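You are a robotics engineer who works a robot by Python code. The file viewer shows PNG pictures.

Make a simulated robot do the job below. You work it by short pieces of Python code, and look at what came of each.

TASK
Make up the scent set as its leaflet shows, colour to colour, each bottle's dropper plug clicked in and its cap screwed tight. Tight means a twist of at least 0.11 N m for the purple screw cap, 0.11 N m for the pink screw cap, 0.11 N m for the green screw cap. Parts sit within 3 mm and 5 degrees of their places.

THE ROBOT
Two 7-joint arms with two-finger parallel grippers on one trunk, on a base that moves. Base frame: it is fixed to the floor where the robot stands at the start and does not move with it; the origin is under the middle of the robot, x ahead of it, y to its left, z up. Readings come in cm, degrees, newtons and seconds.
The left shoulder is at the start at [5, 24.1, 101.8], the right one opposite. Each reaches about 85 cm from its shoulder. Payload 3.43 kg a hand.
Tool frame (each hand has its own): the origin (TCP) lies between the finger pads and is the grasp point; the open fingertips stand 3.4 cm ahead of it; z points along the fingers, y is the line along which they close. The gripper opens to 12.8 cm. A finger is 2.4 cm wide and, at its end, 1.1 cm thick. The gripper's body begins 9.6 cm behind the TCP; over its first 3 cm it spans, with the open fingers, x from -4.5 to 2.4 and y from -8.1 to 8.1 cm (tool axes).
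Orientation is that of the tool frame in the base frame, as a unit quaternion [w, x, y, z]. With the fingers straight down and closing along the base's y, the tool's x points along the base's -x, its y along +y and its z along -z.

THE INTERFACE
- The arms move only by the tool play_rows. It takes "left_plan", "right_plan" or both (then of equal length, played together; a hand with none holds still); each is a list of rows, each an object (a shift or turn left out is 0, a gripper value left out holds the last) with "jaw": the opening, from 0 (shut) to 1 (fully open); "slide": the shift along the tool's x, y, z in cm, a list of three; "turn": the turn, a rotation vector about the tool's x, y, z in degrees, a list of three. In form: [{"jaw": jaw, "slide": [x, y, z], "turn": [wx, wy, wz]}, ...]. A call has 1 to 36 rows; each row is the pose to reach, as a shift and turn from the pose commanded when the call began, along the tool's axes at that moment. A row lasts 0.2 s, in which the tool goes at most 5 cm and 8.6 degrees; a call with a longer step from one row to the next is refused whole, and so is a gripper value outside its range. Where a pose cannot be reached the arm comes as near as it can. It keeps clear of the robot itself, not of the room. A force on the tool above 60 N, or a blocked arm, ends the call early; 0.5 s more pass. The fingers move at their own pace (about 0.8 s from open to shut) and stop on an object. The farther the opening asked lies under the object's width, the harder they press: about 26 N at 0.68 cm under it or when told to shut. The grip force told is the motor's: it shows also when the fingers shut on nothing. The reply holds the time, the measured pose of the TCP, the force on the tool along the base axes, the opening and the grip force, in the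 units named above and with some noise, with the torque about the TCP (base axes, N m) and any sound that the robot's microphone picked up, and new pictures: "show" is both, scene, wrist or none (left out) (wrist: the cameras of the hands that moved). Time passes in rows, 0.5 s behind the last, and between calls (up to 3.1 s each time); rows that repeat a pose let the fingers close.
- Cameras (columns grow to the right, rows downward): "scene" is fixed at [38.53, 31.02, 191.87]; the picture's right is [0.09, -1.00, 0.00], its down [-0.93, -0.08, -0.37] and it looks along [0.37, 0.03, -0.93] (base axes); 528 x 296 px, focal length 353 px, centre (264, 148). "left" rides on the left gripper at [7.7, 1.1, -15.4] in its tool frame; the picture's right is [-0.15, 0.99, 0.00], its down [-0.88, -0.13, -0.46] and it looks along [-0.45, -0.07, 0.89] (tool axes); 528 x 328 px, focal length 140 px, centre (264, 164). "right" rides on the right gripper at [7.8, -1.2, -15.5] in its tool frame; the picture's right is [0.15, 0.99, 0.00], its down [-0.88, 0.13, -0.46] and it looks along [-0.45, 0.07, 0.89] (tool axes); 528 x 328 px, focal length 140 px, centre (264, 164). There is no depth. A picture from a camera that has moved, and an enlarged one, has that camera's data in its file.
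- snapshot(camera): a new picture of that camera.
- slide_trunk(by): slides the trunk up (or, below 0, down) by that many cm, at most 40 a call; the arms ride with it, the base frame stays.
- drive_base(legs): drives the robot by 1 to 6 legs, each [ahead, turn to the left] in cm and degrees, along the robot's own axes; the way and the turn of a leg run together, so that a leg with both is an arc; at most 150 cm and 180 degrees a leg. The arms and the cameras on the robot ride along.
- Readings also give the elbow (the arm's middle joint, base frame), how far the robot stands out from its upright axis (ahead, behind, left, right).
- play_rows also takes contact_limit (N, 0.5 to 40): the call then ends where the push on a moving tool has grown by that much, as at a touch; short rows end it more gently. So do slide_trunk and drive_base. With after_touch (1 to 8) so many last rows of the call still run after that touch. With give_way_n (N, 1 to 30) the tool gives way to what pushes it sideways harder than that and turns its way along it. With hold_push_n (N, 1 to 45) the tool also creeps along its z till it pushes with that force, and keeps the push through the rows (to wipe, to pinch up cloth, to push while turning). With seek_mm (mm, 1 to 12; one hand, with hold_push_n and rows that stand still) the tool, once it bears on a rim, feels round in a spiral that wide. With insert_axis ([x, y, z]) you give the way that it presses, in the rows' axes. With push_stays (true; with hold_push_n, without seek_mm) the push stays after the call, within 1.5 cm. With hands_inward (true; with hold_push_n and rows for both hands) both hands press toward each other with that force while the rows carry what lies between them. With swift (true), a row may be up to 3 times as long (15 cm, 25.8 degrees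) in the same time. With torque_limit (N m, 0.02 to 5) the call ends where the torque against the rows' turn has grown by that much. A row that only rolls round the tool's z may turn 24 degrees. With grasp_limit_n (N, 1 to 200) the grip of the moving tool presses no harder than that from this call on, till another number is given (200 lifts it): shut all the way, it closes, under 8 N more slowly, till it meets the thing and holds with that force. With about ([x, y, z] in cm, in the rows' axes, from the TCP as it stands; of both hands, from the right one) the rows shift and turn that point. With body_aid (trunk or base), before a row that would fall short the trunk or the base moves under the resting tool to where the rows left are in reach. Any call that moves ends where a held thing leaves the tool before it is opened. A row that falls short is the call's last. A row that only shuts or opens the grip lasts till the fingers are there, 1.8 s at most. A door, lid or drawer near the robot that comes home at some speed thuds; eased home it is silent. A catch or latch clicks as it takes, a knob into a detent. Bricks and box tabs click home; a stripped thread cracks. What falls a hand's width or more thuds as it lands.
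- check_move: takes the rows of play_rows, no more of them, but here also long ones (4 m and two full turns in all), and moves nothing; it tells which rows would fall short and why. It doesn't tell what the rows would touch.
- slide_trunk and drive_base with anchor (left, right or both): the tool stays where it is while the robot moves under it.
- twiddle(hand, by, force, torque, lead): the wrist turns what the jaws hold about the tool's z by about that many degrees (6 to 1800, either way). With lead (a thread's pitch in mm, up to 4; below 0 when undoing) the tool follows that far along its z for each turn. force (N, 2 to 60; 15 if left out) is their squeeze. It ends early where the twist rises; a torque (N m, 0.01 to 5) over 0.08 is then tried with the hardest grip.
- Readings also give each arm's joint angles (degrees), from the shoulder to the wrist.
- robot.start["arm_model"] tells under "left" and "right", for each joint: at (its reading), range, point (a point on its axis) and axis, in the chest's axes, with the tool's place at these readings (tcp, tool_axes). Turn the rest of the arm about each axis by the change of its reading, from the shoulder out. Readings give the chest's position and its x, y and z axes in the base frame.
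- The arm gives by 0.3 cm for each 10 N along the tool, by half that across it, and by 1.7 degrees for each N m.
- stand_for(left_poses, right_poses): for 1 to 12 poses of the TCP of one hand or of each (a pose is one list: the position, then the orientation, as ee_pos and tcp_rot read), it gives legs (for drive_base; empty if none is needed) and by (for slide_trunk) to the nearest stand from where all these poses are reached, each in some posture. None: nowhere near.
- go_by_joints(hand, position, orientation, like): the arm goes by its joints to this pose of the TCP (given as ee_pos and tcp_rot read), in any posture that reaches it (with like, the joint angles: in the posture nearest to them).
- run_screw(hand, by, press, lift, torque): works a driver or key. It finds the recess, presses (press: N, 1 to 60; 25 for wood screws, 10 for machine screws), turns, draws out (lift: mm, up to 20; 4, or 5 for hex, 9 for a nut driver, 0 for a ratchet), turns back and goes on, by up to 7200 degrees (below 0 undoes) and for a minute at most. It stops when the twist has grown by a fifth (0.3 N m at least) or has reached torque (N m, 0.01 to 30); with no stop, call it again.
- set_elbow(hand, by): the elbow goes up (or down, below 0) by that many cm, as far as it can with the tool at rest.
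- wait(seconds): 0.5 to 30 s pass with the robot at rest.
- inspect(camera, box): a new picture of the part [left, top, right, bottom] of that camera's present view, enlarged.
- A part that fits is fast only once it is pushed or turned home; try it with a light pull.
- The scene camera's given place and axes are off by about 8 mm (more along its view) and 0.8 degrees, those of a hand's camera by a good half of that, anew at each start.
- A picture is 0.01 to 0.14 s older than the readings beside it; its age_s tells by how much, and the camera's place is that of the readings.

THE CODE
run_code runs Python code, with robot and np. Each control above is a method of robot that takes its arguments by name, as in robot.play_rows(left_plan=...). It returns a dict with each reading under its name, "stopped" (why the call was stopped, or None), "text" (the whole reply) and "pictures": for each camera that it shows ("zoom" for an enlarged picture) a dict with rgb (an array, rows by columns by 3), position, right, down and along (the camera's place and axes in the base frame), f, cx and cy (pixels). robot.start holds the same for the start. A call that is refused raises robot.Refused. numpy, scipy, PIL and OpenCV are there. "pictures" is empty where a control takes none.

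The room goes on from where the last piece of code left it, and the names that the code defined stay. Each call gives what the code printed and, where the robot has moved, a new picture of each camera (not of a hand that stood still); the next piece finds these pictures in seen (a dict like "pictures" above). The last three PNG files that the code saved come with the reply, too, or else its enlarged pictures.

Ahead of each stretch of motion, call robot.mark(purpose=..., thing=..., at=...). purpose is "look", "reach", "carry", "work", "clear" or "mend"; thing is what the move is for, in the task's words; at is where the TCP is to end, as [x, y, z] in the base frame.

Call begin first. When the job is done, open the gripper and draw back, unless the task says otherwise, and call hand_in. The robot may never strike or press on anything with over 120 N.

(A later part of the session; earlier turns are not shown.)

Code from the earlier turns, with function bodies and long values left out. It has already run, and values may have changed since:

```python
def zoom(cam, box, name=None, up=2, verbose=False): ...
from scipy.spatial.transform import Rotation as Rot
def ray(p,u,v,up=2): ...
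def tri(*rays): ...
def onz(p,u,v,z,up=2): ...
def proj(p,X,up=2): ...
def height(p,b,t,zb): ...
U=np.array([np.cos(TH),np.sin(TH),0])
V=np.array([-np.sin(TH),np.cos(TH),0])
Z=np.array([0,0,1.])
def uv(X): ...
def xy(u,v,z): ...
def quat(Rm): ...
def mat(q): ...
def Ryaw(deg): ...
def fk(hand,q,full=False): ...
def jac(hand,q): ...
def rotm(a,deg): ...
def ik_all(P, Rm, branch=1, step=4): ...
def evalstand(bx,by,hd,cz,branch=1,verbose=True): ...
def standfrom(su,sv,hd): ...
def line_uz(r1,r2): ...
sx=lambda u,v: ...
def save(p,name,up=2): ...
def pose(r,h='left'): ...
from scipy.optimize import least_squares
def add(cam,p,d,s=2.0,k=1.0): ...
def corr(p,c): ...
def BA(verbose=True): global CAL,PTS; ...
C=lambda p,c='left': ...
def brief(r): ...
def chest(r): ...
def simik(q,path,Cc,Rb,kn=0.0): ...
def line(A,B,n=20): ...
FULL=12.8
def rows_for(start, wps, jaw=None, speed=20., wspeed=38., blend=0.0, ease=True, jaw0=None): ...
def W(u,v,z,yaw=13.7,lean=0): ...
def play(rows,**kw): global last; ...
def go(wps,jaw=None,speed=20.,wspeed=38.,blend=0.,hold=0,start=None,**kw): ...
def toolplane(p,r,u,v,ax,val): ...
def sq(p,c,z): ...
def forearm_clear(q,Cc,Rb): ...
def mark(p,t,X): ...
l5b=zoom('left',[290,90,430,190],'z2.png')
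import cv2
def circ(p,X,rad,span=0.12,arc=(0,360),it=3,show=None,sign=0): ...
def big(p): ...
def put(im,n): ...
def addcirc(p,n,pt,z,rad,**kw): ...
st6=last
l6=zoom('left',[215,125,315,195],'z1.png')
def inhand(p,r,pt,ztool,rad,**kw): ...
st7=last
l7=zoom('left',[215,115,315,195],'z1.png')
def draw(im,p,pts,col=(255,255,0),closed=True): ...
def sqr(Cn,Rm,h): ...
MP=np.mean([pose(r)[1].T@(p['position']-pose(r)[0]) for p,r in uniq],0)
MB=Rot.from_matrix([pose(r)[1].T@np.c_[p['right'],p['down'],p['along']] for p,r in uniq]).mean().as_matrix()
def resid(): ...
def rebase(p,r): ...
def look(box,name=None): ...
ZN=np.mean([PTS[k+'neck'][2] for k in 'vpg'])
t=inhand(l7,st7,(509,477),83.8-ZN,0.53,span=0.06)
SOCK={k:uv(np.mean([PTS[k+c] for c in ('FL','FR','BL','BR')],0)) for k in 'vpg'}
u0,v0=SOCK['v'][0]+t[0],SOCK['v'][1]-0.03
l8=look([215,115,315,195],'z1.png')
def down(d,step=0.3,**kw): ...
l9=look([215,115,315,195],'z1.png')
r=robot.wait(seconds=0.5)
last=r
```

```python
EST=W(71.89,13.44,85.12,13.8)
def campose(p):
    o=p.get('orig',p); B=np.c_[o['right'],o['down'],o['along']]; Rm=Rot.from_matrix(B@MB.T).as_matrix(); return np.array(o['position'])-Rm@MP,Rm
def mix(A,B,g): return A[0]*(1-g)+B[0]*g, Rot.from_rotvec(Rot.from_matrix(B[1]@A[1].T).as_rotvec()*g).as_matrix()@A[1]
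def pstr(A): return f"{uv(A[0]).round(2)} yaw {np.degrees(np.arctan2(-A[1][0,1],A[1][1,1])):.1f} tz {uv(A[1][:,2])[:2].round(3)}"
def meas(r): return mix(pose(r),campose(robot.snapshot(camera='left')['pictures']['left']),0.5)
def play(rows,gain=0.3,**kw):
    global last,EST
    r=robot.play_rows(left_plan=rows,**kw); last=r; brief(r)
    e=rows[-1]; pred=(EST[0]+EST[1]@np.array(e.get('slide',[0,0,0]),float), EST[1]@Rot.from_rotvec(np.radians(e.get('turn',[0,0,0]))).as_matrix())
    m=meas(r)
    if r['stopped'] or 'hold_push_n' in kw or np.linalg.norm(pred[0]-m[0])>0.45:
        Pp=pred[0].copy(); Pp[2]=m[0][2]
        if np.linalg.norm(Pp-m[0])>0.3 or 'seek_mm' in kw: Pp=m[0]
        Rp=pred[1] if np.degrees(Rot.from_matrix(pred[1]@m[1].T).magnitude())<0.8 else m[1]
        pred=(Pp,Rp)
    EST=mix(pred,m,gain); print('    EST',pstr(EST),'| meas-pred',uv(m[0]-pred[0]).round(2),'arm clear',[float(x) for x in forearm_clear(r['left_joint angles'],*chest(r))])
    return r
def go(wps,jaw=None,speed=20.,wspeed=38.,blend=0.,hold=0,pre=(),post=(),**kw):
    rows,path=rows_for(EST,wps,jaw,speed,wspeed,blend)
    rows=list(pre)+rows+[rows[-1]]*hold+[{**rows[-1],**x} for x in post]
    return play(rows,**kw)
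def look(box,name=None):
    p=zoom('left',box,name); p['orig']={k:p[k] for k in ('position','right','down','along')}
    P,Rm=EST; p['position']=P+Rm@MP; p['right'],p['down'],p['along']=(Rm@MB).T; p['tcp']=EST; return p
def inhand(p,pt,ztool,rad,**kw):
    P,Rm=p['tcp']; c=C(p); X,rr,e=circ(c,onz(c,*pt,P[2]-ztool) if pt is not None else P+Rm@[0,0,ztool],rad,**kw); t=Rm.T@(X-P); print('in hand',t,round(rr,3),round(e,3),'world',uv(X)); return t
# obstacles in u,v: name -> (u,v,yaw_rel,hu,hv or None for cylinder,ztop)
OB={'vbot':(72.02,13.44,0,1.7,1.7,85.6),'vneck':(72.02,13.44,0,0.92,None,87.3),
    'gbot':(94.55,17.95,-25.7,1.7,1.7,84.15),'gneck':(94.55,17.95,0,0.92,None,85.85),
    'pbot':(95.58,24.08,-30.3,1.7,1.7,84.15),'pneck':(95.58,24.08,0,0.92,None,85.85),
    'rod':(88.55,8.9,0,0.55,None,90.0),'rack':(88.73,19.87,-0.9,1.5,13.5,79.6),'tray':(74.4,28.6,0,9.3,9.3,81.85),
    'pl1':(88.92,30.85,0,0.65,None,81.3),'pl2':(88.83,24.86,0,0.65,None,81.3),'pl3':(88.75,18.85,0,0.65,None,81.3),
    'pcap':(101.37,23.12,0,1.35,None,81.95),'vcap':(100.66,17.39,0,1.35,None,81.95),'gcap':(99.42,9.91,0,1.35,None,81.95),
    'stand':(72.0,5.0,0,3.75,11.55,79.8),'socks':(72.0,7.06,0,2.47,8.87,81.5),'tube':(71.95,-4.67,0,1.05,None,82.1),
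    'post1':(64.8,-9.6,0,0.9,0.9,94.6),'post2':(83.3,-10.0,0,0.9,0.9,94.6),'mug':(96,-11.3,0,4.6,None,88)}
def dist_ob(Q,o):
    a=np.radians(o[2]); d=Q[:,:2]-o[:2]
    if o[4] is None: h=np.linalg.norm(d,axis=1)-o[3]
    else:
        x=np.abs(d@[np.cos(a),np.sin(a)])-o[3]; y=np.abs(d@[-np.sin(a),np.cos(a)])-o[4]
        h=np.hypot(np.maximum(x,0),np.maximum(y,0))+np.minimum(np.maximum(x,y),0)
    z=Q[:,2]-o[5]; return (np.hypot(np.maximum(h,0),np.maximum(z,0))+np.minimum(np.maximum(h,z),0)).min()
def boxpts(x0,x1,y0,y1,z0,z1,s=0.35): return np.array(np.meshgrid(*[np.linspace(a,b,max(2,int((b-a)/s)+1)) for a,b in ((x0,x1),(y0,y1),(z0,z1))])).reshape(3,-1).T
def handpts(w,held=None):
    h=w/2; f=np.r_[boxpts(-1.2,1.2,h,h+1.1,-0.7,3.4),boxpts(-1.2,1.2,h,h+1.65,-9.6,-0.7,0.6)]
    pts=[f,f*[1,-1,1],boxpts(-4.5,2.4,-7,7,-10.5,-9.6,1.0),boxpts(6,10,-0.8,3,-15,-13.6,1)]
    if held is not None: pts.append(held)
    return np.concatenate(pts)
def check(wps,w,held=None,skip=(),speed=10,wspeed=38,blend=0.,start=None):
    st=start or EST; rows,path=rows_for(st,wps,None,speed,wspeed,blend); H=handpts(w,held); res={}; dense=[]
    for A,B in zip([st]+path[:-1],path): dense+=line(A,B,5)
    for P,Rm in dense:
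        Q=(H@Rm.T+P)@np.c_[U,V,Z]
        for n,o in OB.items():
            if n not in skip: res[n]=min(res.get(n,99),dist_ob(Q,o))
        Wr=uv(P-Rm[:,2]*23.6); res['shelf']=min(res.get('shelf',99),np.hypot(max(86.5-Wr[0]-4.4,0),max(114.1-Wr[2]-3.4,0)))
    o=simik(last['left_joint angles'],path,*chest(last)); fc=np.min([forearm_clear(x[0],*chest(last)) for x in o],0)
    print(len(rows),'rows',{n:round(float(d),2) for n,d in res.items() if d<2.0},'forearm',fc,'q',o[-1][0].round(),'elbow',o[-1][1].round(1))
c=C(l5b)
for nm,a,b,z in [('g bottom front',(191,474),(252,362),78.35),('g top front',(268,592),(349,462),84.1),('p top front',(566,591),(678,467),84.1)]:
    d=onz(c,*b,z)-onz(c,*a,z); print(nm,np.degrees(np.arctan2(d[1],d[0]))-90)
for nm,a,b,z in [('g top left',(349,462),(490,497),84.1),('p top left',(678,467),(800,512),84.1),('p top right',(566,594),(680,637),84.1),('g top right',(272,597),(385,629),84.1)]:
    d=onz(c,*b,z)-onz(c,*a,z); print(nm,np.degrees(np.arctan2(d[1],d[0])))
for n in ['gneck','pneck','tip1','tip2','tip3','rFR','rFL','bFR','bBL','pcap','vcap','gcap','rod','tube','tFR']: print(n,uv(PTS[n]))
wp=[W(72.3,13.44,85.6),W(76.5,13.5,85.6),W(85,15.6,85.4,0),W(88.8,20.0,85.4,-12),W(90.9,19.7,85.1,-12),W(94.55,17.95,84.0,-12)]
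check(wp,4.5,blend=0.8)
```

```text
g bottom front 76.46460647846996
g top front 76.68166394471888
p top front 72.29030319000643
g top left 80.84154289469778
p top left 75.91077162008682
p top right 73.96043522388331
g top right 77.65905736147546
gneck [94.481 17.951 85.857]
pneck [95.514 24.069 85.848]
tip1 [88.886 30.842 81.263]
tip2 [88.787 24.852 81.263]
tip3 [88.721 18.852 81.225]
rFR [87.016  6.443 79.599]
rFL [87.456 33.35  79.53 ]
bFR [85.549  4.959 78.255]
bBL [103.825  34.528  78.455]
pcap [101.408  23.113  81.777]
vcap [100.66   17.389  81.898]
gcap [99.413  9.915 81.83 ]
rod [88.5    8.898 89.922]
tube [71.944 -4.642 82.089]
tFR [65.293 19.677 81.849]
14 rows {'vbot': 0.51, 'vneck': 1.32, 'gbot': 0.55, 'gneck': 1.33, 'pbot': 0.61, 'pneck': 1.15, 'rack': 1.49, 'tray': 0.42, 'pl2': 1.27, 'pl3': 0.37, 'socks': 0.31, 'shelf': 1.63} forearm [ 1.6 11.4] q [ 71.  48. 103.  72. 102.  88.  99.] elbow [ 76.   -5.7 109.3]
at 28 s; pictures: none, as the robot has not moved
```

```python
mark('clear','purple bottle',xy(76.5,13.5,85.6))
J=lambda w:{'jaw':float(w/FULL)}
r=play([J(4.5)])
mark('reach','green bottle',xy(94.5,17.95,84.0))
wp=[W(72.3,13.44,85.6),W(76.5,13.5,85.6),W(85.5,14.6,85.5,2),W(88.8,19.8,85.5,-12),W(91.3,19.5,85.4,-12.2),W(94.5,17.95,84.0,-12.2)]
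check(wp,4.5,blend=0.8)
r=go(wp,jaw=4.5,speed=10,blend=0.8)
l10=look([215,115,315,195],'z1.png')
t=inhand(l10,None,EST[0][2]-85.85,0.53)
```

```text
t 28.9 stop None | uvz [71.74 13.52 85.11] yaw 13.9 toolz [-0.    -0.002 -1.   ] | F [-0.2, -1.8, 2.9] T [0.05, 0.03, -0.01] | w 4.42 gf 0.1
   q [76.7, 26.4, 105.7, 130.6, 105.3, 90.6, 88.2] elbow [ 71.2 -16.5 109.2] chest [22.59, 1.45, 115.77] [22.57, 1.6, -52.8]
    {'left_mean force': [0.54, -0.98, 2.59], 'right_mean force': [-0.26, 0.33, 0.22], "left joints allow a turn about the tool's z of": [270.0, -80.0]}
    EST [71.85 13.44 85.13] yaw 13.8 tz [-0. -0.] | meas-pred [-0.14 -0.01  0.04] arm clear [11.8, 11.1]
15 rows {'vbot': 0.51, 'vneck': 1.32, 'gbot': 0.48, 'gneck': 1.31, 'pbot': 0.62, 'pneck': 1.17, 'rack': 1.64, 'tray': 1.25, 'pl2': 1.42, 'pl3': 0.68, 'socks': 0.32, 'shelf': 1.56} forearm [ 1.5 11.4] q [ 72.  48. 103.  72. 102.  88.  98.] elbow [ 76.   -5.7 109.3]
t 32.3 stop None | uvz [94.45 18.29 83.93] yaw -11.8 toolz [-0.003 -0.008 -1.   ] | F [-0.1, -0.3, 0.5] T [-0.02, -0.01, 0.0] | w 4.47 gf 0.1
   q [71.7, 48.9, 103.1, 71.9, 101.8, 87.5, 98.5] elbow [ 76.   -5.5 109.3] chest [22.61, 1.46, 115.76] [22.57, 1.6, -52.8]
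    {"left joints allow a turn about the tool's z of": [290.0, -70.0]}
    EST [94.48 18.03 83.96] yaw -12.1 tz [-0.001 -0.002] | meas-pred [-0.05  0.27 -0.13] arm clear [2.6, 11.8]
in hand [ 0.069  0.012 -1.888] 0.586 0.02 world [94.428 18.077 85.85 ]
at 32 s; pictures: scene, left, z1.png
```

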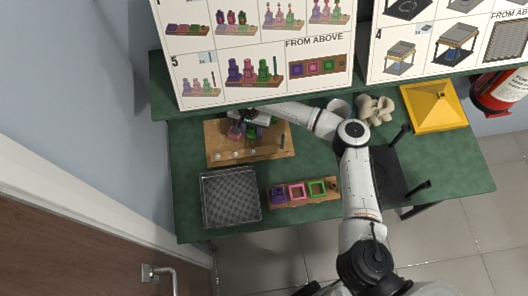

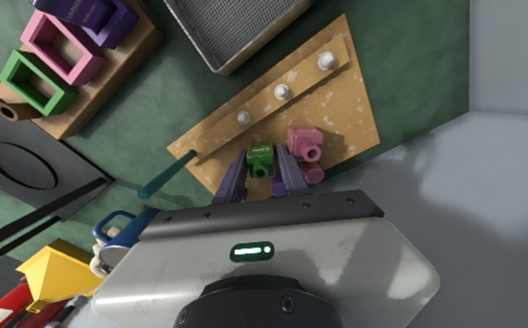

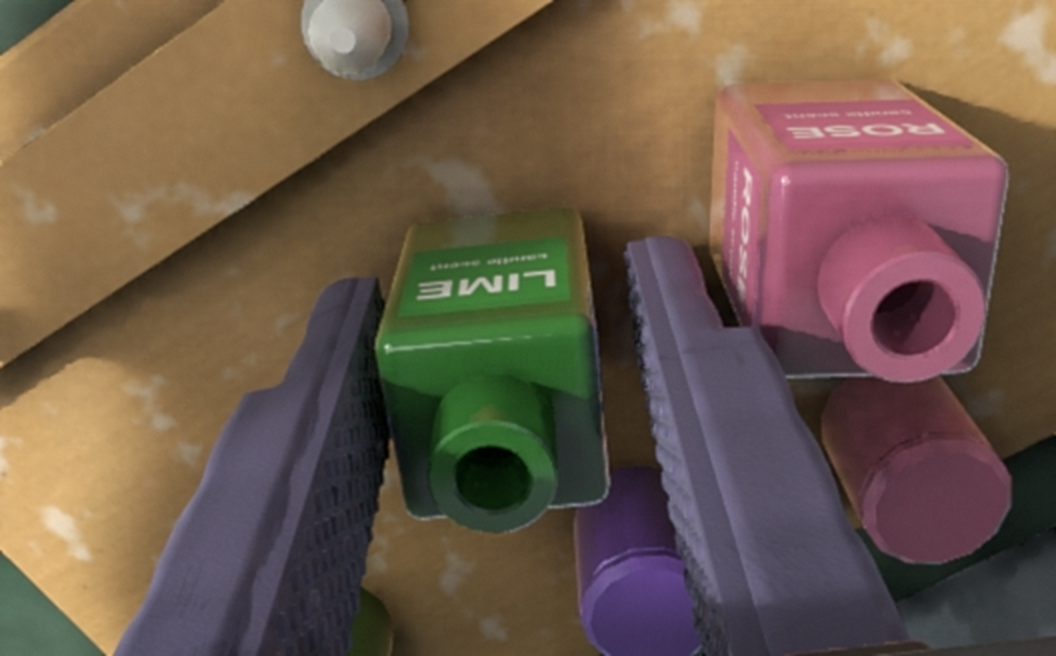

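```python
t=inhand(l10,(493,478),EST[0][2]-85.85,0.53,span=0.07)
inhand(l10,(912,317),EST[0][2]-85.85,0.53,span=0.07)
print('tip3',uv(onz(C(l10),342,40,81.25)))
print('pcap',uv(onz(C(l10),936,503,81.9)),'vcap',uv(onz(C(l10),650,617,81.9)))
s10=zoom('scene',[260,165,348,214],'z2.png')
r=play([{'slide':[0,float(t[1]),0.0],'jaw':4.3/FULL},{'slide':[0,float(t[1]),0.0],'jaw':0.0},{'slide':[0,float(t[1]),0.0],'jaw':0.0}])
l11=look([215,115,315,195],'z1.png')
t=inhand(l11,(509,477),EST[0][2]-85.85,0.53,span=0.07)
```

```text
in hand [-0.212 -0.246 -1.887] 0.541 0.007 world [94.569 17.722 85.85 ]
in hand [ 1.483  5.759 -1.903] 0.547 0.006 world [95.656 23.866 85.85 ]
tip3 [88.742 18.671 81.25 ]
pcap [101.504  22.898  81.9  ] vcap [100.82   17.091  81.9  ]
t 33.4 stop None | uvz [94.35 17.88 83.96] yaw -11.8 toolz [ 0.002 -0.005 -1.   ] | F [0.0, 0.8, 0.7] T [0.05, 0.0, 0.03] | w 3.37 gf 26.5
   q [71.9, 48.2, 102.9, 72.8, 101.9, 87.4, 98.3] elbow [ 76.2  -5.6 109.5] chest [22.61, 1.46, 115.76] [22.57, 1.6, -52.8]
    {'left_mean force': [0.41, 0.47, 0.95], 'right_mean force': [0.39, 0.2, -0.2], "left joints allow a turn about the tool's z of": [290.0, -70.0]}
    EST [94.35 17.83 83.95] yaw -12.0 tz [-0.    -0.003] | meas-pred [-0.08  0.08 -0.03] arm clear [2.7, 11.7]
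in hand [-0.21   0.012 -1.896] 0.543 0.007 world [94.548 17.759 85.85 ]
at 33 s; pictures: scene, left, z2.png, z1.png
```

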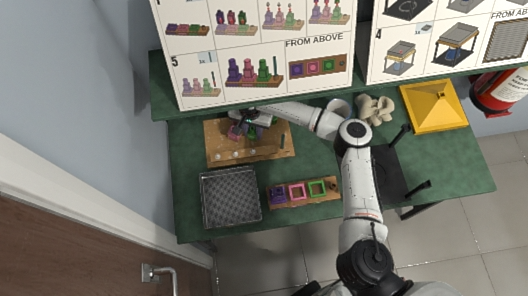

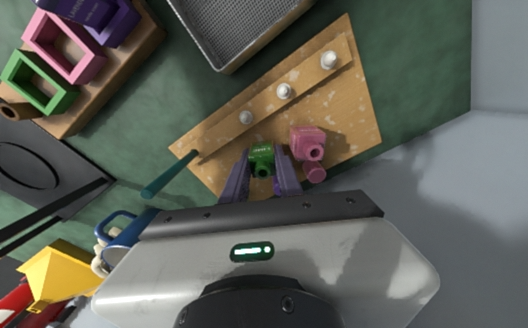

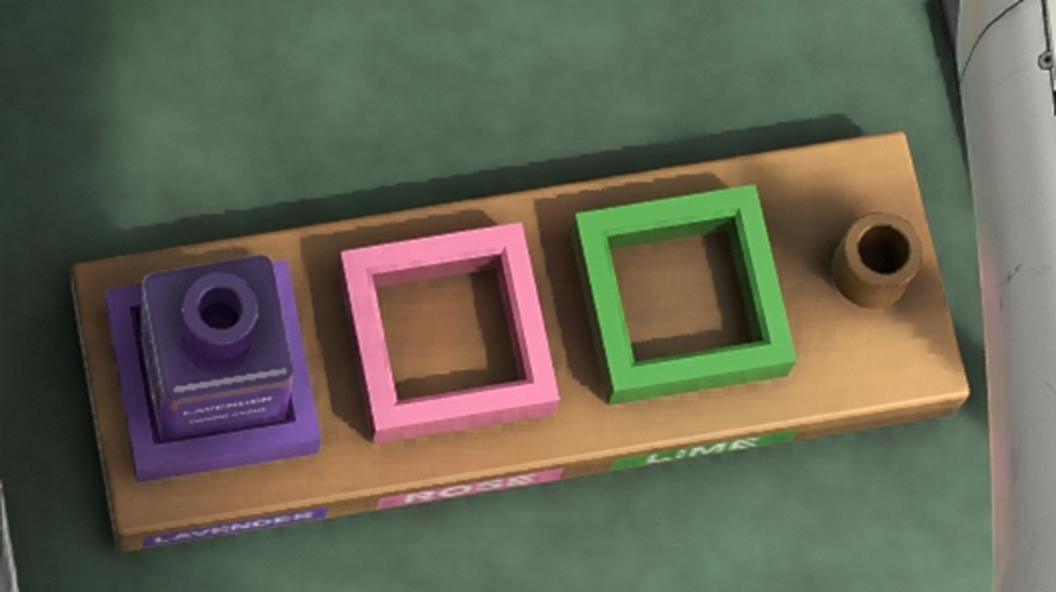

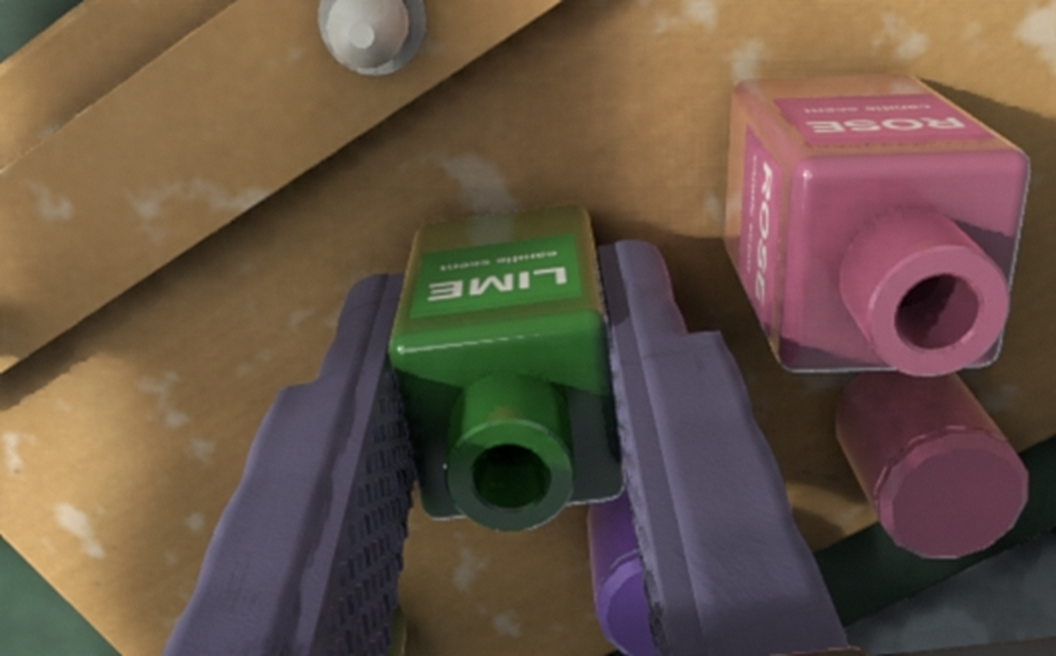

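```python
EST=(EST[0]+xy(-0.07,0.15,0),EST[1])
play.__defaults__=(0.55,)
BOT=np.r_[boxpts(-1.9,1.5,-1.7,1.7,0,5.65,0.45)]
wp=[W(94.3,17.9,85.65,-12),W(93.3,14.6,85.65,3),W(90.5,13.7,85.65),W(85,13.2,85.65),W(80.3,6,85.65),W(77,1.2,87.9),W(71.82,0.68,87.7)]
check(wp,3.4,BOT,skip=('gbot','gneck'),blend=0.9)
mark('carry','green bottle',xy(71.82,0.68,85.3))
r=go(wp,speed=11,blend=0.9)
l12=look([215,115,315,195],'z1.png')
t=inhand(l12,(509,477),-1.9,0.53,span=0.07)
```

```text
18 rows {'pbot': 1.14, 'pneck': 1.81, 'rod': 0.61, 'rack': 0.4, 'pl3': 1.9, 'stand': 1.88, 'socks': 0.55, 'shelf': 1.45} forearm [ 1.3 11.7] q [ 83.  -2.  97. 138. 101.  90. 110.] elbow [ 59.5 -26.7 111.5]
t 37.1 stop None | uvz [71.98  0.54 87.76] yaw 13.9 toolz [ 0.004 -0.    -1.   ] | F [-0.6, 1.2, -0.4] T [0.01, -0.01, 0.02] | w 3.37 gf 25.9
   q [83.0, -2.1, 97.8, 137.5, 100.8, 89.8, 110.8] elbow [ 59.4 -26.8 111.7] chest [22.61, 1.46, 115.77] [22.57, 1.6, -52.8]
    {"left joints allow a turn about the tool's z of": [290.0, -60.0]}
    EST [71.87  0.59 87.7 ] yaw 13.8 tz [ 0.002 -0.001] | meas-pred [ 0.09 -0.16 -0.  ] arm clear [11.5, 13.1]
in hand [-0.214  0.014 -1.9  ] 0.536 0.007 world [72.081  0.61  89.598]
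at 37 s; pictures: scene, left, z1.png
```

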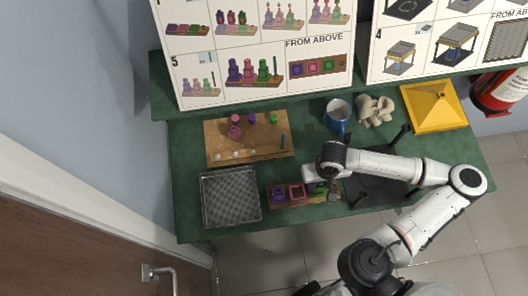

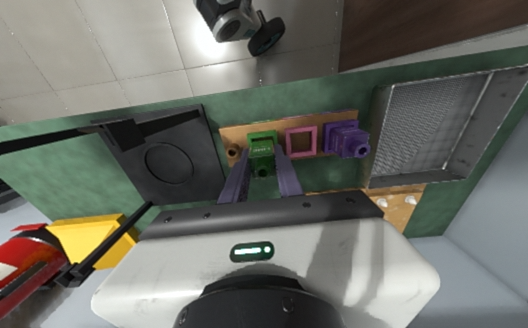

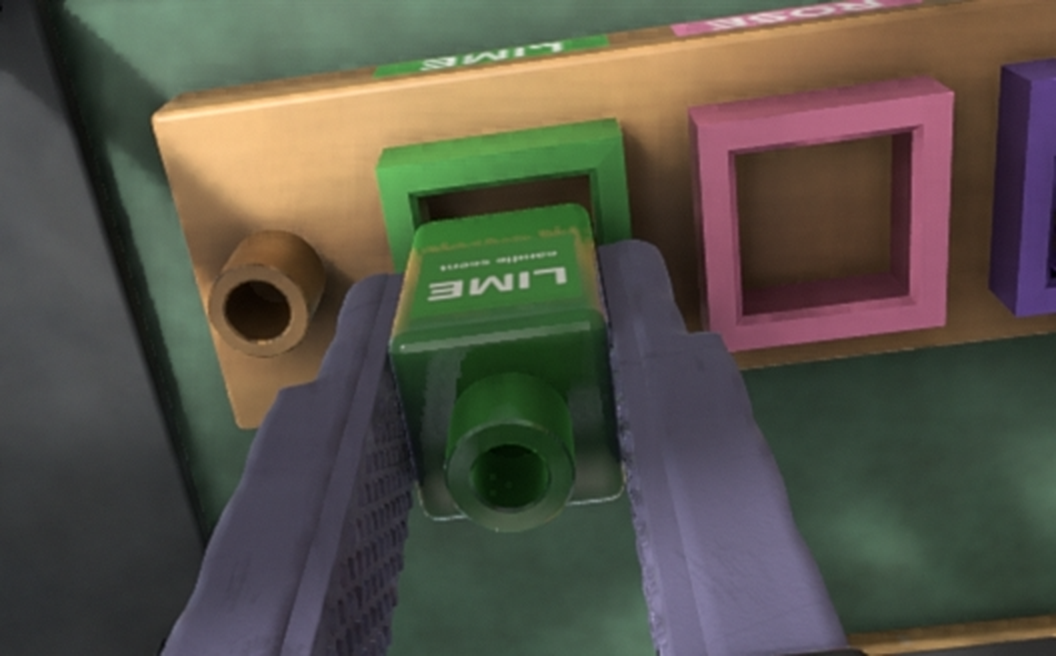

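```python
def setpose(p,A):
    P,Rm=A; p['position']=P+Rm@MP; p['right'],p['down'],p['along']=(Rm@MB).T; p['tcp']=A; return p
def fixpose(*pairs):
    global EST
    A=pairs[0][0]['tcp']
    def mk(x): return A[0]+x[:3], Rot.from_rotvec(np.radians(x[3:])).as_matrix()@A[1]
    def f(x):
        r=[x/[.12,.12,.1,.15,.15,.2]]
        for p,o in pairs:
            c=C(setpose(dict(p),mk(x))); r+=[(proj(c,PTS[n])-pt)/2.0 for n,pt in o.items()]
        return np.concatenate(r)
    s=least_squares(f,np.zeros(6),loss='soft_l1'); EST=mk(s.x)
    for p,o in pairs: setpose(p,EST)
    print('fix',uv(s.x[:3]).round(2),s.x[3:].round(2),'res',(s.fun[6:]*2).round().tolist(),'->',pstr(EST))
fixpose((l12,dict(pFR=(700,125),pFL=(955,92),pBL=(945,324),gFR=(376,170),gFL=(622,135),tube=(258,311))))
l12b=look([300,110,388,175],'z2.png')
u0,v0=SOCK['g'][0]-0.17,SOCK['g'][1]
r=go([W(u0,v0,87.5,13.7),W(u0,v0,85.15,13.7)],speed=2.2,contact_limit=8)
l13=look([215,115,315,195],'z1.png')
```

```text
fix [ 0.06  0.01 -0.03] [ 0.01 -0.03  0.04] res [-3.0, 0.0, -2.0, -1.0, 1.0, 1.0, 1.0, -0.0, 1.0, 1.0, 0.0, -0.0] -> [71.94  0.6  87.66] yaw 13.8 tz [ 0.002 -0.001]
t 38.8 stop None | uvz [71.78  0.61 85.35] yaw 13.9 toolz [ 0.002 -0.    -1.   ] | F [-0.1, -0.2, 2.0] T [-0.02, -0.01, -0.01] | w 3.37 gf 26.0
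   q [81.0, -2.1, 102.4, 136.5, 105.5, 88.0, 111.0] elbow [ 59.1 -26.5 110.5] chest [22.59, 1.45, 115.78] [22.57, 1.6, -52.8]
    {"left joints allow a turn about the tool's z of": [290.0, -60.0]}
    EST [71.81  0.65 85.27] yaw 13.8 tz [ 0.001 -0.   ] | meas-pred [-0.05 -0.04  0.22] arm clear [12.2, 11.3]
at 39 s; pictures: scene, left, z2.png, z1.png
```

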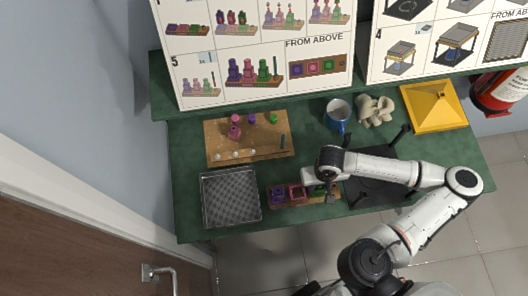

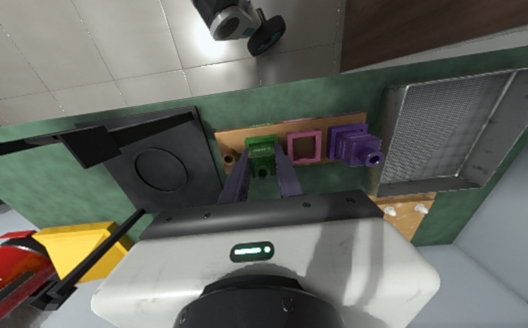

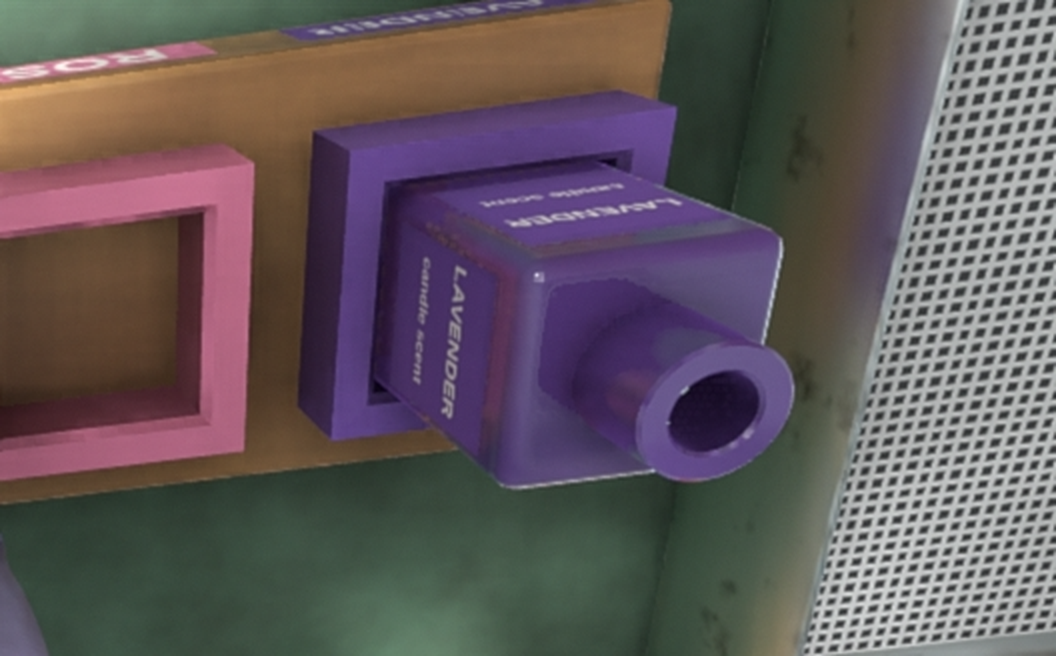

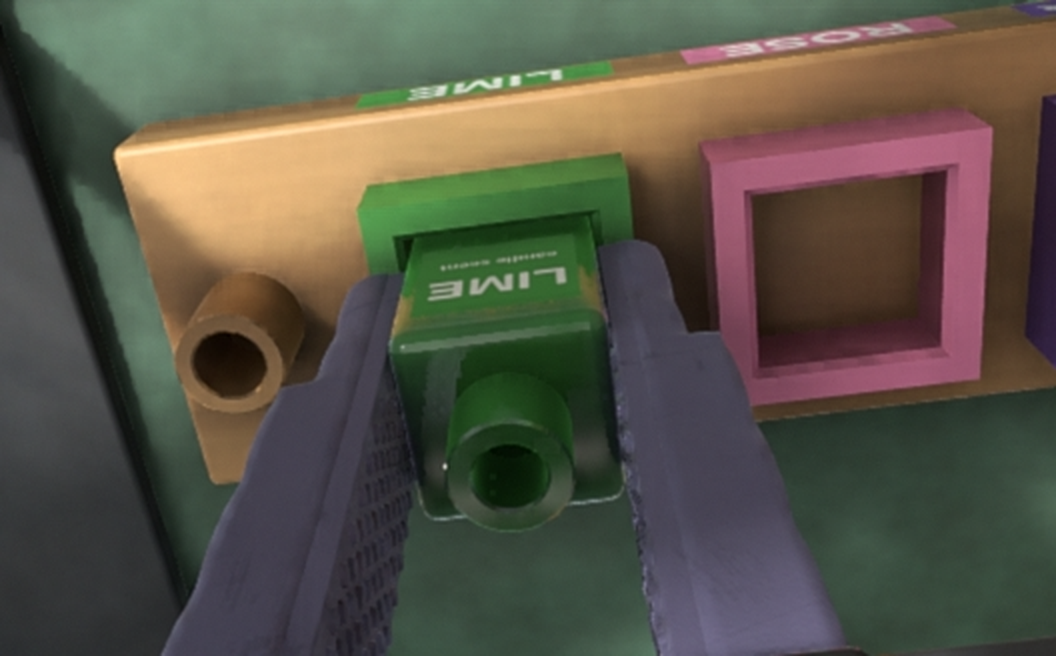

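```python
fixpose((l13,dict(pFR=(711,165),pFL=(993,127),pBL=(980,379),gFR=(357,211),gFL=(629,173),tube=(228,364))))
x,e=tri(ray(C(l12b),714,412),ray(C(s10,'scene'),220,308)); print('purple neck now',uv(x),e)
mark('clear','green bottle',xy(76.5,0.9,85.6))
r=play([{'slide':[0,0,0],**J(4.6)}])
wp=[W(72.3,0.68,85.7),W(76.5,0.9,85.7),W(82.5,12.6,85.6),W(85.7,14.6,85.6,5),W(89.3,20.5,85.6,-8),W(90.3,26.9,85.6,-16.2),W(92.6,25.75,85.5,-16.2),W(95.55,24.05,84.05,-16.2)]
OB['gbot']=(72.0,0.68,0,1.7,1.7,85.6); OB['gneck']=(72.0,0.68,0,0.92,None,87.3)
check(wp,4.8,blend=1.0,speed=12)
```

```text
fix [0.04 0.05 0.02] [ 0.01 -0.01  0.11] res [-1.0, -1.0, -0.0, -0.0, 1.0, -0.0, 1.0, 0.0, -0.0, 2.0, -0.0, 0.0] -> [71.85  0.7  85.29] yaw 13.9 tz [ 0.001 -0.   ]
purple neck now [71.964 13.379 87.277] [0.0, 0.0]
t 39.6 stop None | uvz [71.76  0.67 85.15] yaw 14.0 toolz [-0.006  0.001 -1.   ] | F [-0.6, 0.0, -0.5] T [-0.01, 0.04, -0.01] | w 4.54 gf 0.0
   q [80.9, -2.1, 102.4, 136.0, 105.0, 88.0, 111.4] elbow [ 59.1 -26.5 110.5] chest [22.61, 1.46, 115.77] [22.57, 1.6, -52.8]
    {'left_mean force': [-0.21, 0.01, 1.49], 'right_mean force': [0.13, 0.03, -0.24], "left joints allow a turn about the tool's z of": [290.0, -60.0]}
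    EST [71.82  0.67 85.24] yaw 13.9 tz [-0.004  0.   ] | meas-pred [-0.05 -0.05 -0.09] arm clear [12.0, 11.3]
18 rows {'gbot': 0.56, 'gneck': 1.43, 'pbot': 0.64, 'pneck': 1.44, 'tray': 1.45, 'pl1': 1.96, 'pl2': 0.79, 'pl3': 0.9, 'socks': 0.43, 'tube': 0.81, 'shelf': 1.49} forearm [ 1.4 11.5] q [ 67.  60. 107.  60. 101.  87.  95.] elbow [ 76.9   0.6 109.8]
at 40 s; pictures: scene, left
```

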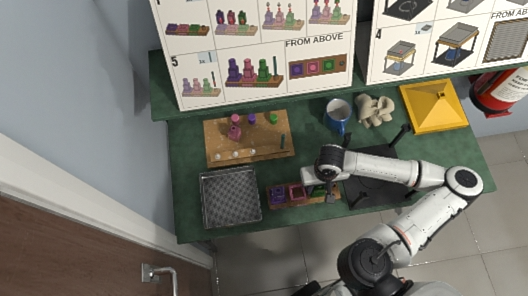

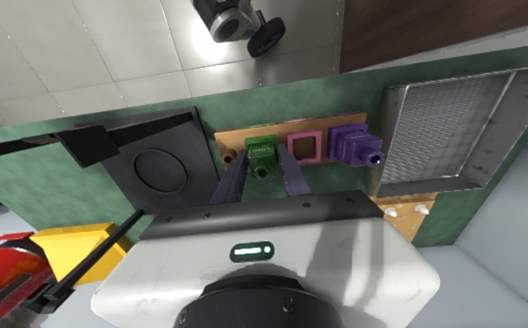

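```python
mark('reach','pink bottle',xy(95.5,24.05,84.05))
wp[-1]=W(95.55,23.95,84.05,-16.2)
r=go(wp,jaw=4.9,speed=12,blend=1.0)
l14=look([215,115,315,195],'z1.png'); l14b=look([215,65,335,140],'z2.png')
t=inhand(l14,(505,476),EST[0][2]-85.85,0.53,span=0.1)
```

```text
t 43.6 stop None | uvz [95.64 23.96 83.94] yaw -16.2 toolz [-0.002  0.001 -1.   ] | F [-0.2, 0.8, -0.5] T [0.0, -0.05, -0.02] | w 4.87 gf 0.0
   q [67.3, 59.4, 107.3, 60.2, 101.0, 86.4, 94.8] elbow [ 77.2   0.5 109.8] chest [22.61, 1.55, 115.64] [22.57, 1.6, -52.8]
    {"left joints allow a turn about the tool's z of": [290.0, -70.0]}
    EST [95.54 23.93 83.99] yaw -16.3 tz [-0.001  0.001] | meas-pred [-0.01 -0.04 -0.11] arm clear [2.5, 14.2]
in hand [-0.156 -0.075 -1.859] 0.679 0.033 world [95.642 23.784 85.85 ]
at 44 s; pictures: scene, left, z1.png, z2.png
```

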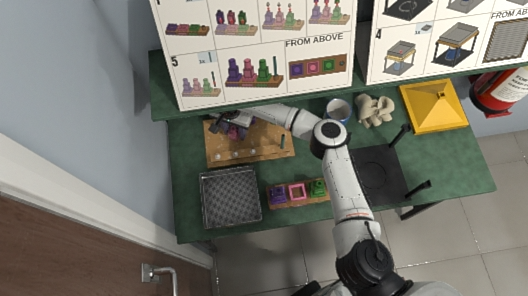

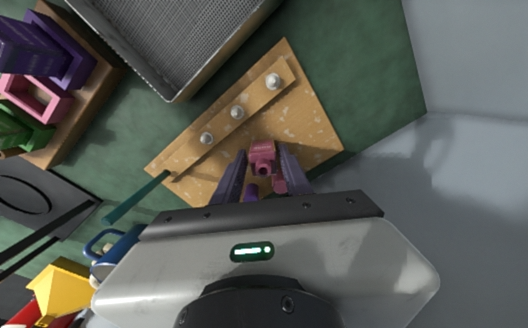

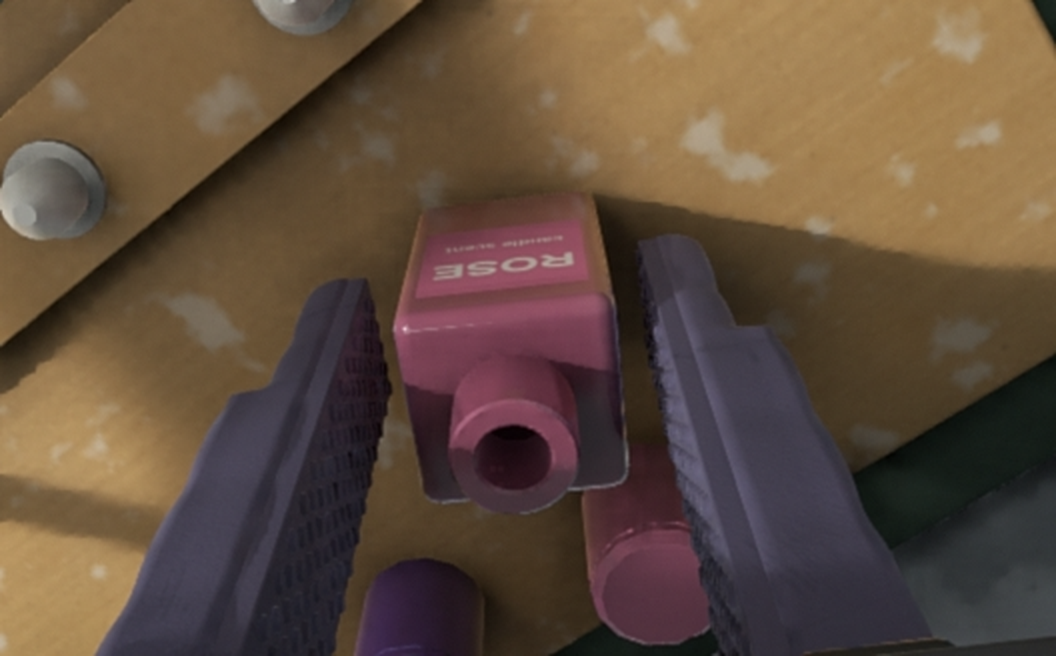

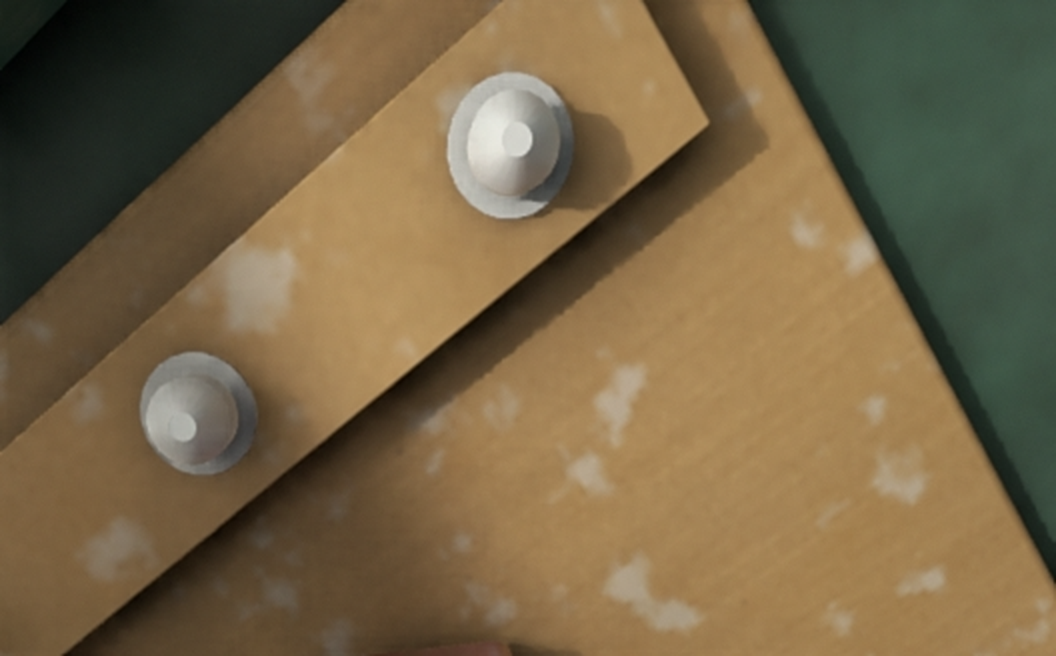

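```python
fixpose((l14,dict(pneck=(513,457),tip3=(26,217))),(l14b,dict(tip1=(517,139),tip2=(183,427),rBL=(709,123))))
t=inhand(l14,(513,457),EST[0][2]-85.85,0.53,span=0.07)
print('pcap',uv(onz(C(l14),660,587,81.9)))
for pt in [(511,145),(198,413)]:
    X,rr,e=circ(C(l14b),onz(C(l14b),*pt,79.75),0.85); print('flange',uv(X),rr,e)
X,rr,e=circ(C(l14b),onz(C(l14b),514,142,80.5),0.6,span=0.06); print('head',uv(X),rr,e)
r=play([{'slide':[0,float(t[1]),0.0],'jaw':0.0}]*2)
zg=EST[0][2]; print('grasp z',zg)
wp=[W(95.3,24.0,85.65,-16),W(94.3,16.0,85.65,5),W(91,13.8,85.65),W(85,13.2,85.65),W(80.3,8,85.65),W(77,7.06,87.9),W(72.05,7.06,87.7)]
check(wp,3.4,BOT,skip=('pbot','pneck'),blend=0.9,speed=11)
mark('carry','pink bottle',xy(72.05,7.06,85.3))
if 3.2<r['left_grip_width']<3.5:
    r=go(wp,speed=11,blend=0.9)
    l15=look([205,115,325,195],'z1.png')
    t=inhand(l15,(507,457),-1.95,0.53,span=0.07)
```

```text
fix [ 0.02 -0.01 -0.1 ] [ 0.02 -0.03 -0.19] res [-0.0, 1.0, 1.0, -2.0, 0.0, -1.0, -0.0, -1.0, -1.0, 2.0] -> [95.57 23.92 83.89] yaw -16.4 tz [-0.     0.001]
in hand [ 0.123  0.112 -1.96 ] 0.54 0.005 world [95.517 24.078 85.85 ]
pcap [101.293  23.108  81.9  ]
flange [88.896 30.832 79.75 ] 0.9071275855783751 0.0029033516810260673
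flange [88.786 24.817 79.75 ] 0.9066496550430972 0.004759904801323999
head [88.9   30.832 80.5  ] 0.6362451242532912 0.005633919010098942
t 44.9 stop None | uvz [95.74 23.92 84.01] yaw -16.3 toolz [ 0.  0. -1.] | F [-0.4, 0.5, -0.3] T [0.0, 0.03, -0.04] | w 3.33 gf 25.8
   q [67.2, 59.6, 107.4, 59.8, 101.0, 86.4, 94.9] elbow [ 77.    0.5 109.5] chest [22.61, 1.55, 115.64] [22.57, 1.6, -52.8]
    {"left joints allow a turn about the tool's z of": [290.0, -70.0]}
    EST [95.67 23.97 83.92] yaw -16.4 tz [-0.     0.001] | meas-pred [ 0.08 -0.1   0.06] arm clear [2.4, 14.2]
grasp z 83.92265956161964
17 rows {'vbot': 1.88, 'gbot': 1.88, 'rod': 0.62, 'rack': 0.4, 'pl3': 1.82, 'stand': 1.88, 'socks': 0.55, 'shelf': 1.45} forearm [ 1.3 11.3] q [ 79.  12.  98. 136. 101.  94.  98.] elbow [ 65.9 -22.3 109.8]
t 48.7 stop None | uvz [72.1   7.02 87.73] yaw 13.6 toolz [-0.001 -0.008 -1.   ] | F [0.3, -0.5, -0.1] T [0.05, -0.04, 0.03] | w 3.33 gf 26.0
   q [78.8, 12.4, 98.1, 135.6, 101.7, 94.3, 97.9] elbow [ 66.1 -22.2 109.9] chest [22.63, 1.54, 115.79] [22.57, 1.6, -52.8]
    {"left joints allow a turn about the tool's z of": [270.0, -70.0]}
    EST [72.11  7.04 87.74] yaw 13.6 tz [-0.001 -0.004] | meas-pred [ 0.11 -0.03  0.08] arm clear [11.2, 11.3]
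in hand [ 0.147 -0.041 -1.95 ] 0.547 0.014 world [71.962  7.01  89.694]
at 49 s; pictures: scene, left, z1.png
```

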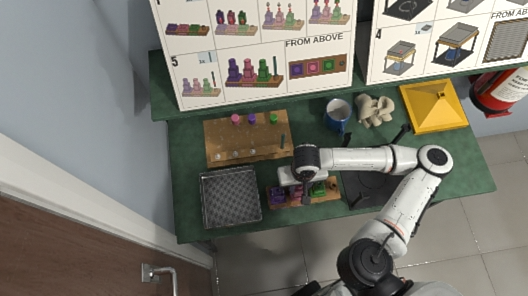

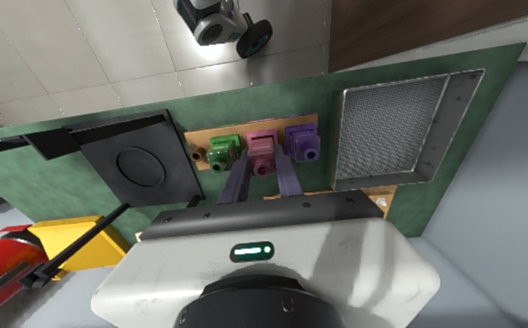

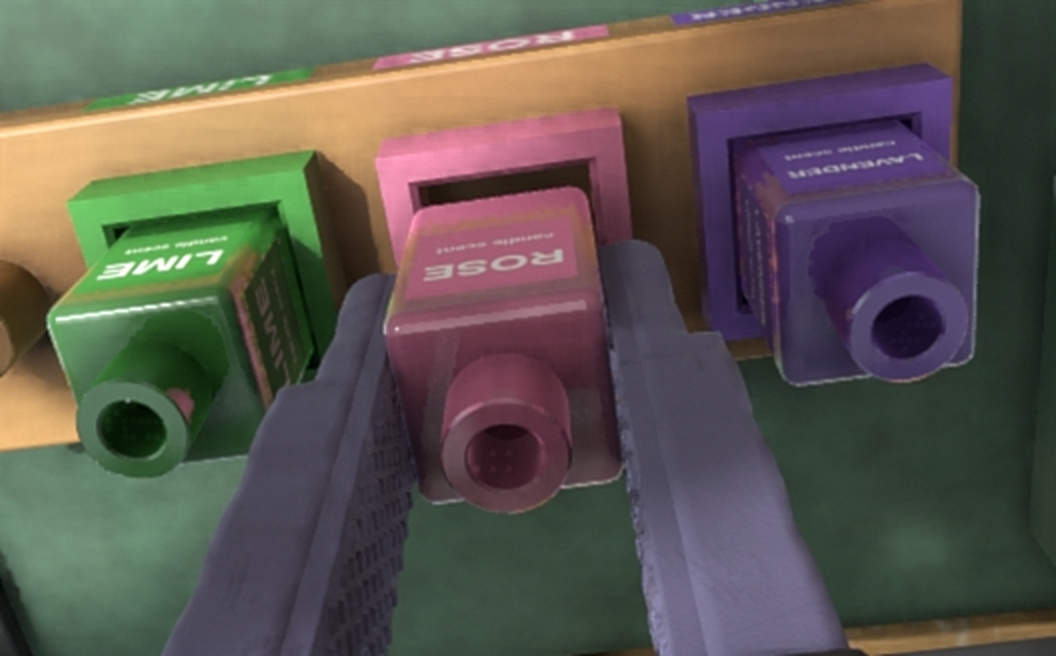

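```python
fixpose((l15,dict(pFR=(375,161),pFL=(622,126),gFR=(66,204),gFL=(303,170),vFR=(699,115),vFL=(953,80))))
inhand(l15,(908,327),EST[0][2]-87.3,0.53,span=0.07); inhand(l15,(133,429),EST[0][2]-87.3,0.53,span=0.07)
u0,v0=SOCK['p'][0]+0.12,SOCK['p'][1]+0.0
r=go([W(u0,v0,87.5,13.7),W(u0,v0,85.2,13.7)],speed=2.2,contact_limit=8)
l16=look([205,115,325,195],'z1.png')
```

```text
fix [ 0.02 -0.05 -0.02] [ 0.01 -0.   -0.02] res [-0.0, -1.0, -0.0, -0.0, 0.0, 0.0, 0.0, 0.0, -1.0, 0.0, 1.0, 0.0] -> [72.13  6.99 87.73] yaw 13.6 tz [-0.    -0.004]
in hand [0.261 6.366 0.404] 0.538 0.007 world [71.884 13.359 87.3  ]
in hand [ 0.157 -6.282  0.451] 0.555 0.012 world [71.961  0.711 87.3  ]
t 50.5 stop None | uvz [72.08  6.99 85.36] yaw 14.0 toolz [ 0.002  0.002 -1.   ] | F [-0.9, 0.3, 2.8] T [-0.1, -0.06, -0.01] | w 3.33 gf 25.7
   q [77.3, 11.7, 103.3, 134.6, 106.3, 91.3, 99.2] elbow [ 65.6 -22.4 108.6] chest [22.6, 1.53, 115.8] [22.57, 1.6, -52.8]
    {"left joints allow a turn about the tool's z of": [280.0, -70.0]}
    EST [72.11  7.01 85.31] yaw 13.9 tz [0.001 0.   ] | meas-pred [-0.04 -0.1   0.2 ] arm clear [11.9, 10.4]
at 51 s; pictures: scene, left, z1.png
```

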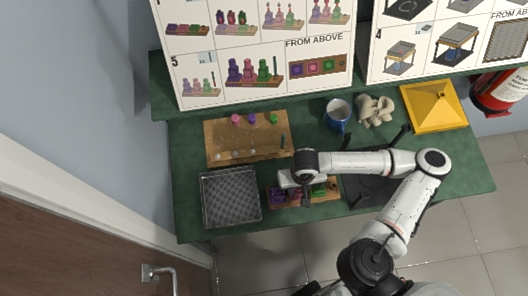

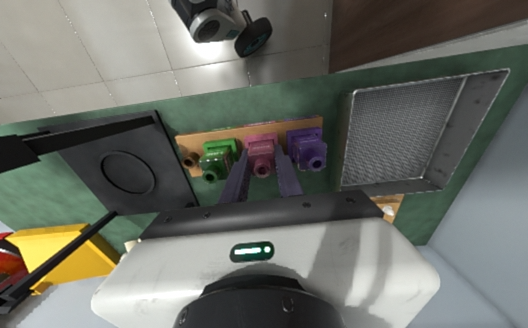

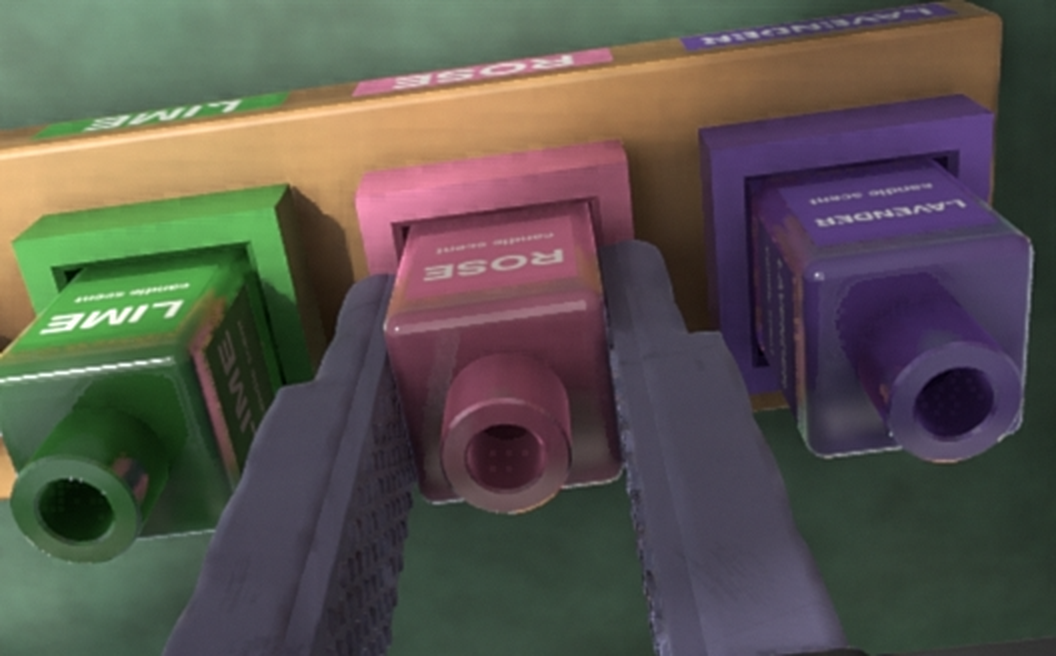

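```python
fixpose((l16,dict(pFR=(355,200),pFL=(631,161),gFR=(11,245),gFL=(274,207),vFR=(711,150),vFL=(994,112))))
NECK={}
for k,pt in dict(v=(954,402),g=(76,510),p=(506,457)).items():
    t=inhand(l16,pt,EST[0][2]-87.3,0.53,span=0.07); NECK[k]=uv(EST[0]+EST[1]@t)
im=big(l5b); c=C(l5b); th=np.linspace(0,2*np.pi,40)
for tip in ('tip1','tip2'):
  for z,rr,col in [(79.75,0.9,(255,255,0)),(80.65,0.62,(0,255,255)),(81.26,0.2,(255,0,0))]:
    draw(im,c,[np.r_[PTS[tip][:2],z]+rr*np.array([np.cos(a),np.sin(a),0]) for a in th],col)
put(cv2.resize(np.vstack([im[60:240,570:1056],big(l5b)[60:240,570:1056]]),None,fx=2,fy=2,interpolation=cv2.INTER_CUBIC),'z2.png')
OB['pbot']=(72.0,7.06,0,1.7,1.7,85.6); OB['pneck']=(72.0,7.06,0,0.92,None,87.3)
mark('clear','pink bottle',xy(76.5,7.2,85.7))
r=play([{'slide':[0,0,0],**J(4.5)}])
wp=[W(72.5,7.05,85.7),W(76.5,7.1,85.7),W(85.5,15.6,85.5),W(86.8,18.85,85.0),W(88.72,18.85,83.9)]
check(wp,3.0,blend=0.9,speed=12,skip=('pbot','pneck'))
mark('reach','dropper plug',xy(88.72,18.85,83.35))
rows,path=rows_for(EST,wp,4.5,12,38,0.9)
for row,pp in zip(rows,path):
    if uv(pp[0])[0]>77.5: row['jaw']=2.6/FULL
r=play(rows)
l17=look([220,125,308,180],'z1.png')
```

```text
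fix [ 0.    0.07 -0.05] [ 0.06  0.01 -0.04] res [-1.0, -2.0, -4.0, -0.0, 1.0, -0.0, 1.0, 2.0, 0.0, -0.0, 1.0, 1.0] -> [72.11  7.07 85.27] yaw 13.8 tz [0.001 0.001]
in hand [ 0.186  6.297 -2.026] 0.535 0.007 world [71.913 13.366 87.3  ]
in hand [ 0.176 -6.322 -2.042] 0.531 0.003 world [71.95   0.747 87.3  ]
in hand [ 0.18  -0.038 -2.034] 0.55 0.014 world [71.932  7.031 87.3  ]
t 51.7 stop None | uvz [72.08  7.   85.37] yaw 14.0 toolz [ 0.  0. -1.] | F [0.7, 0.3, -0.6] T [0.01, 0.01, 0.02] | w 4.46 gf 0.0
   q [77.3, 11.7, 103.2, 134.6, 106.3, 91.3, 99.2] elbow [ 65.6 -22.4 108.6] chest [22.62, 1.54, 115.79] [22.57, 1.6, -52.8]
    {'left_mean force': [-0.04, -0.08, -0.13], 'right_mean force': [0.16, -0.13, -0.08], "left joints allow a turn about the tool's z of": [280.0, -70.0]}
    EST [72.11  7.02 85.35] yaw 13.9 tz [0. 0.] | meas-pred [-0.01 -0.1   0.15] arm clear [11.8, 10.4]
11 rows {'vbot': 1.64, 'gbot': 1.58, 'rack': 0.9, 'tray': 0.94, 'pl3': 0.4, 'socks': 0.51, 'shelf': 1.53} forearm [ 1.6 10.7] q [ 72.  44. 104.  88. 103.  88. 113.] elbow [ 75.3  -8.  108.7]
t 54.3 stop None | uvz [88.79 18.9  83.78] yaw 13.4 toolz [-0.006 -0.001 -1.   ] | F [0.0, -0.6, -0.2] T [-0.01, -0.01, -0.02] | w 2.57 gf 0.1
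   q [72.4, 44.0, 104.1, 87.6, 102.2, 88.0, 112.8] elbow [ 75.3  -8.1 109.1] chest [22.63, 1.54, 115.8] [22.57, 1.6, -52.8]
    {"left joints allow a turn about the tool's z of": [300.0, -60.0]}
    EST [88.74 18.86 83.86] yaw 13.6 tz [-0.003 -0.001] | meas-pred [ 0.04  0.02 -0.07] arm clear [3.1, 11.3]
at 54 s; pictures: scene, left, z2.png, z1.png
```

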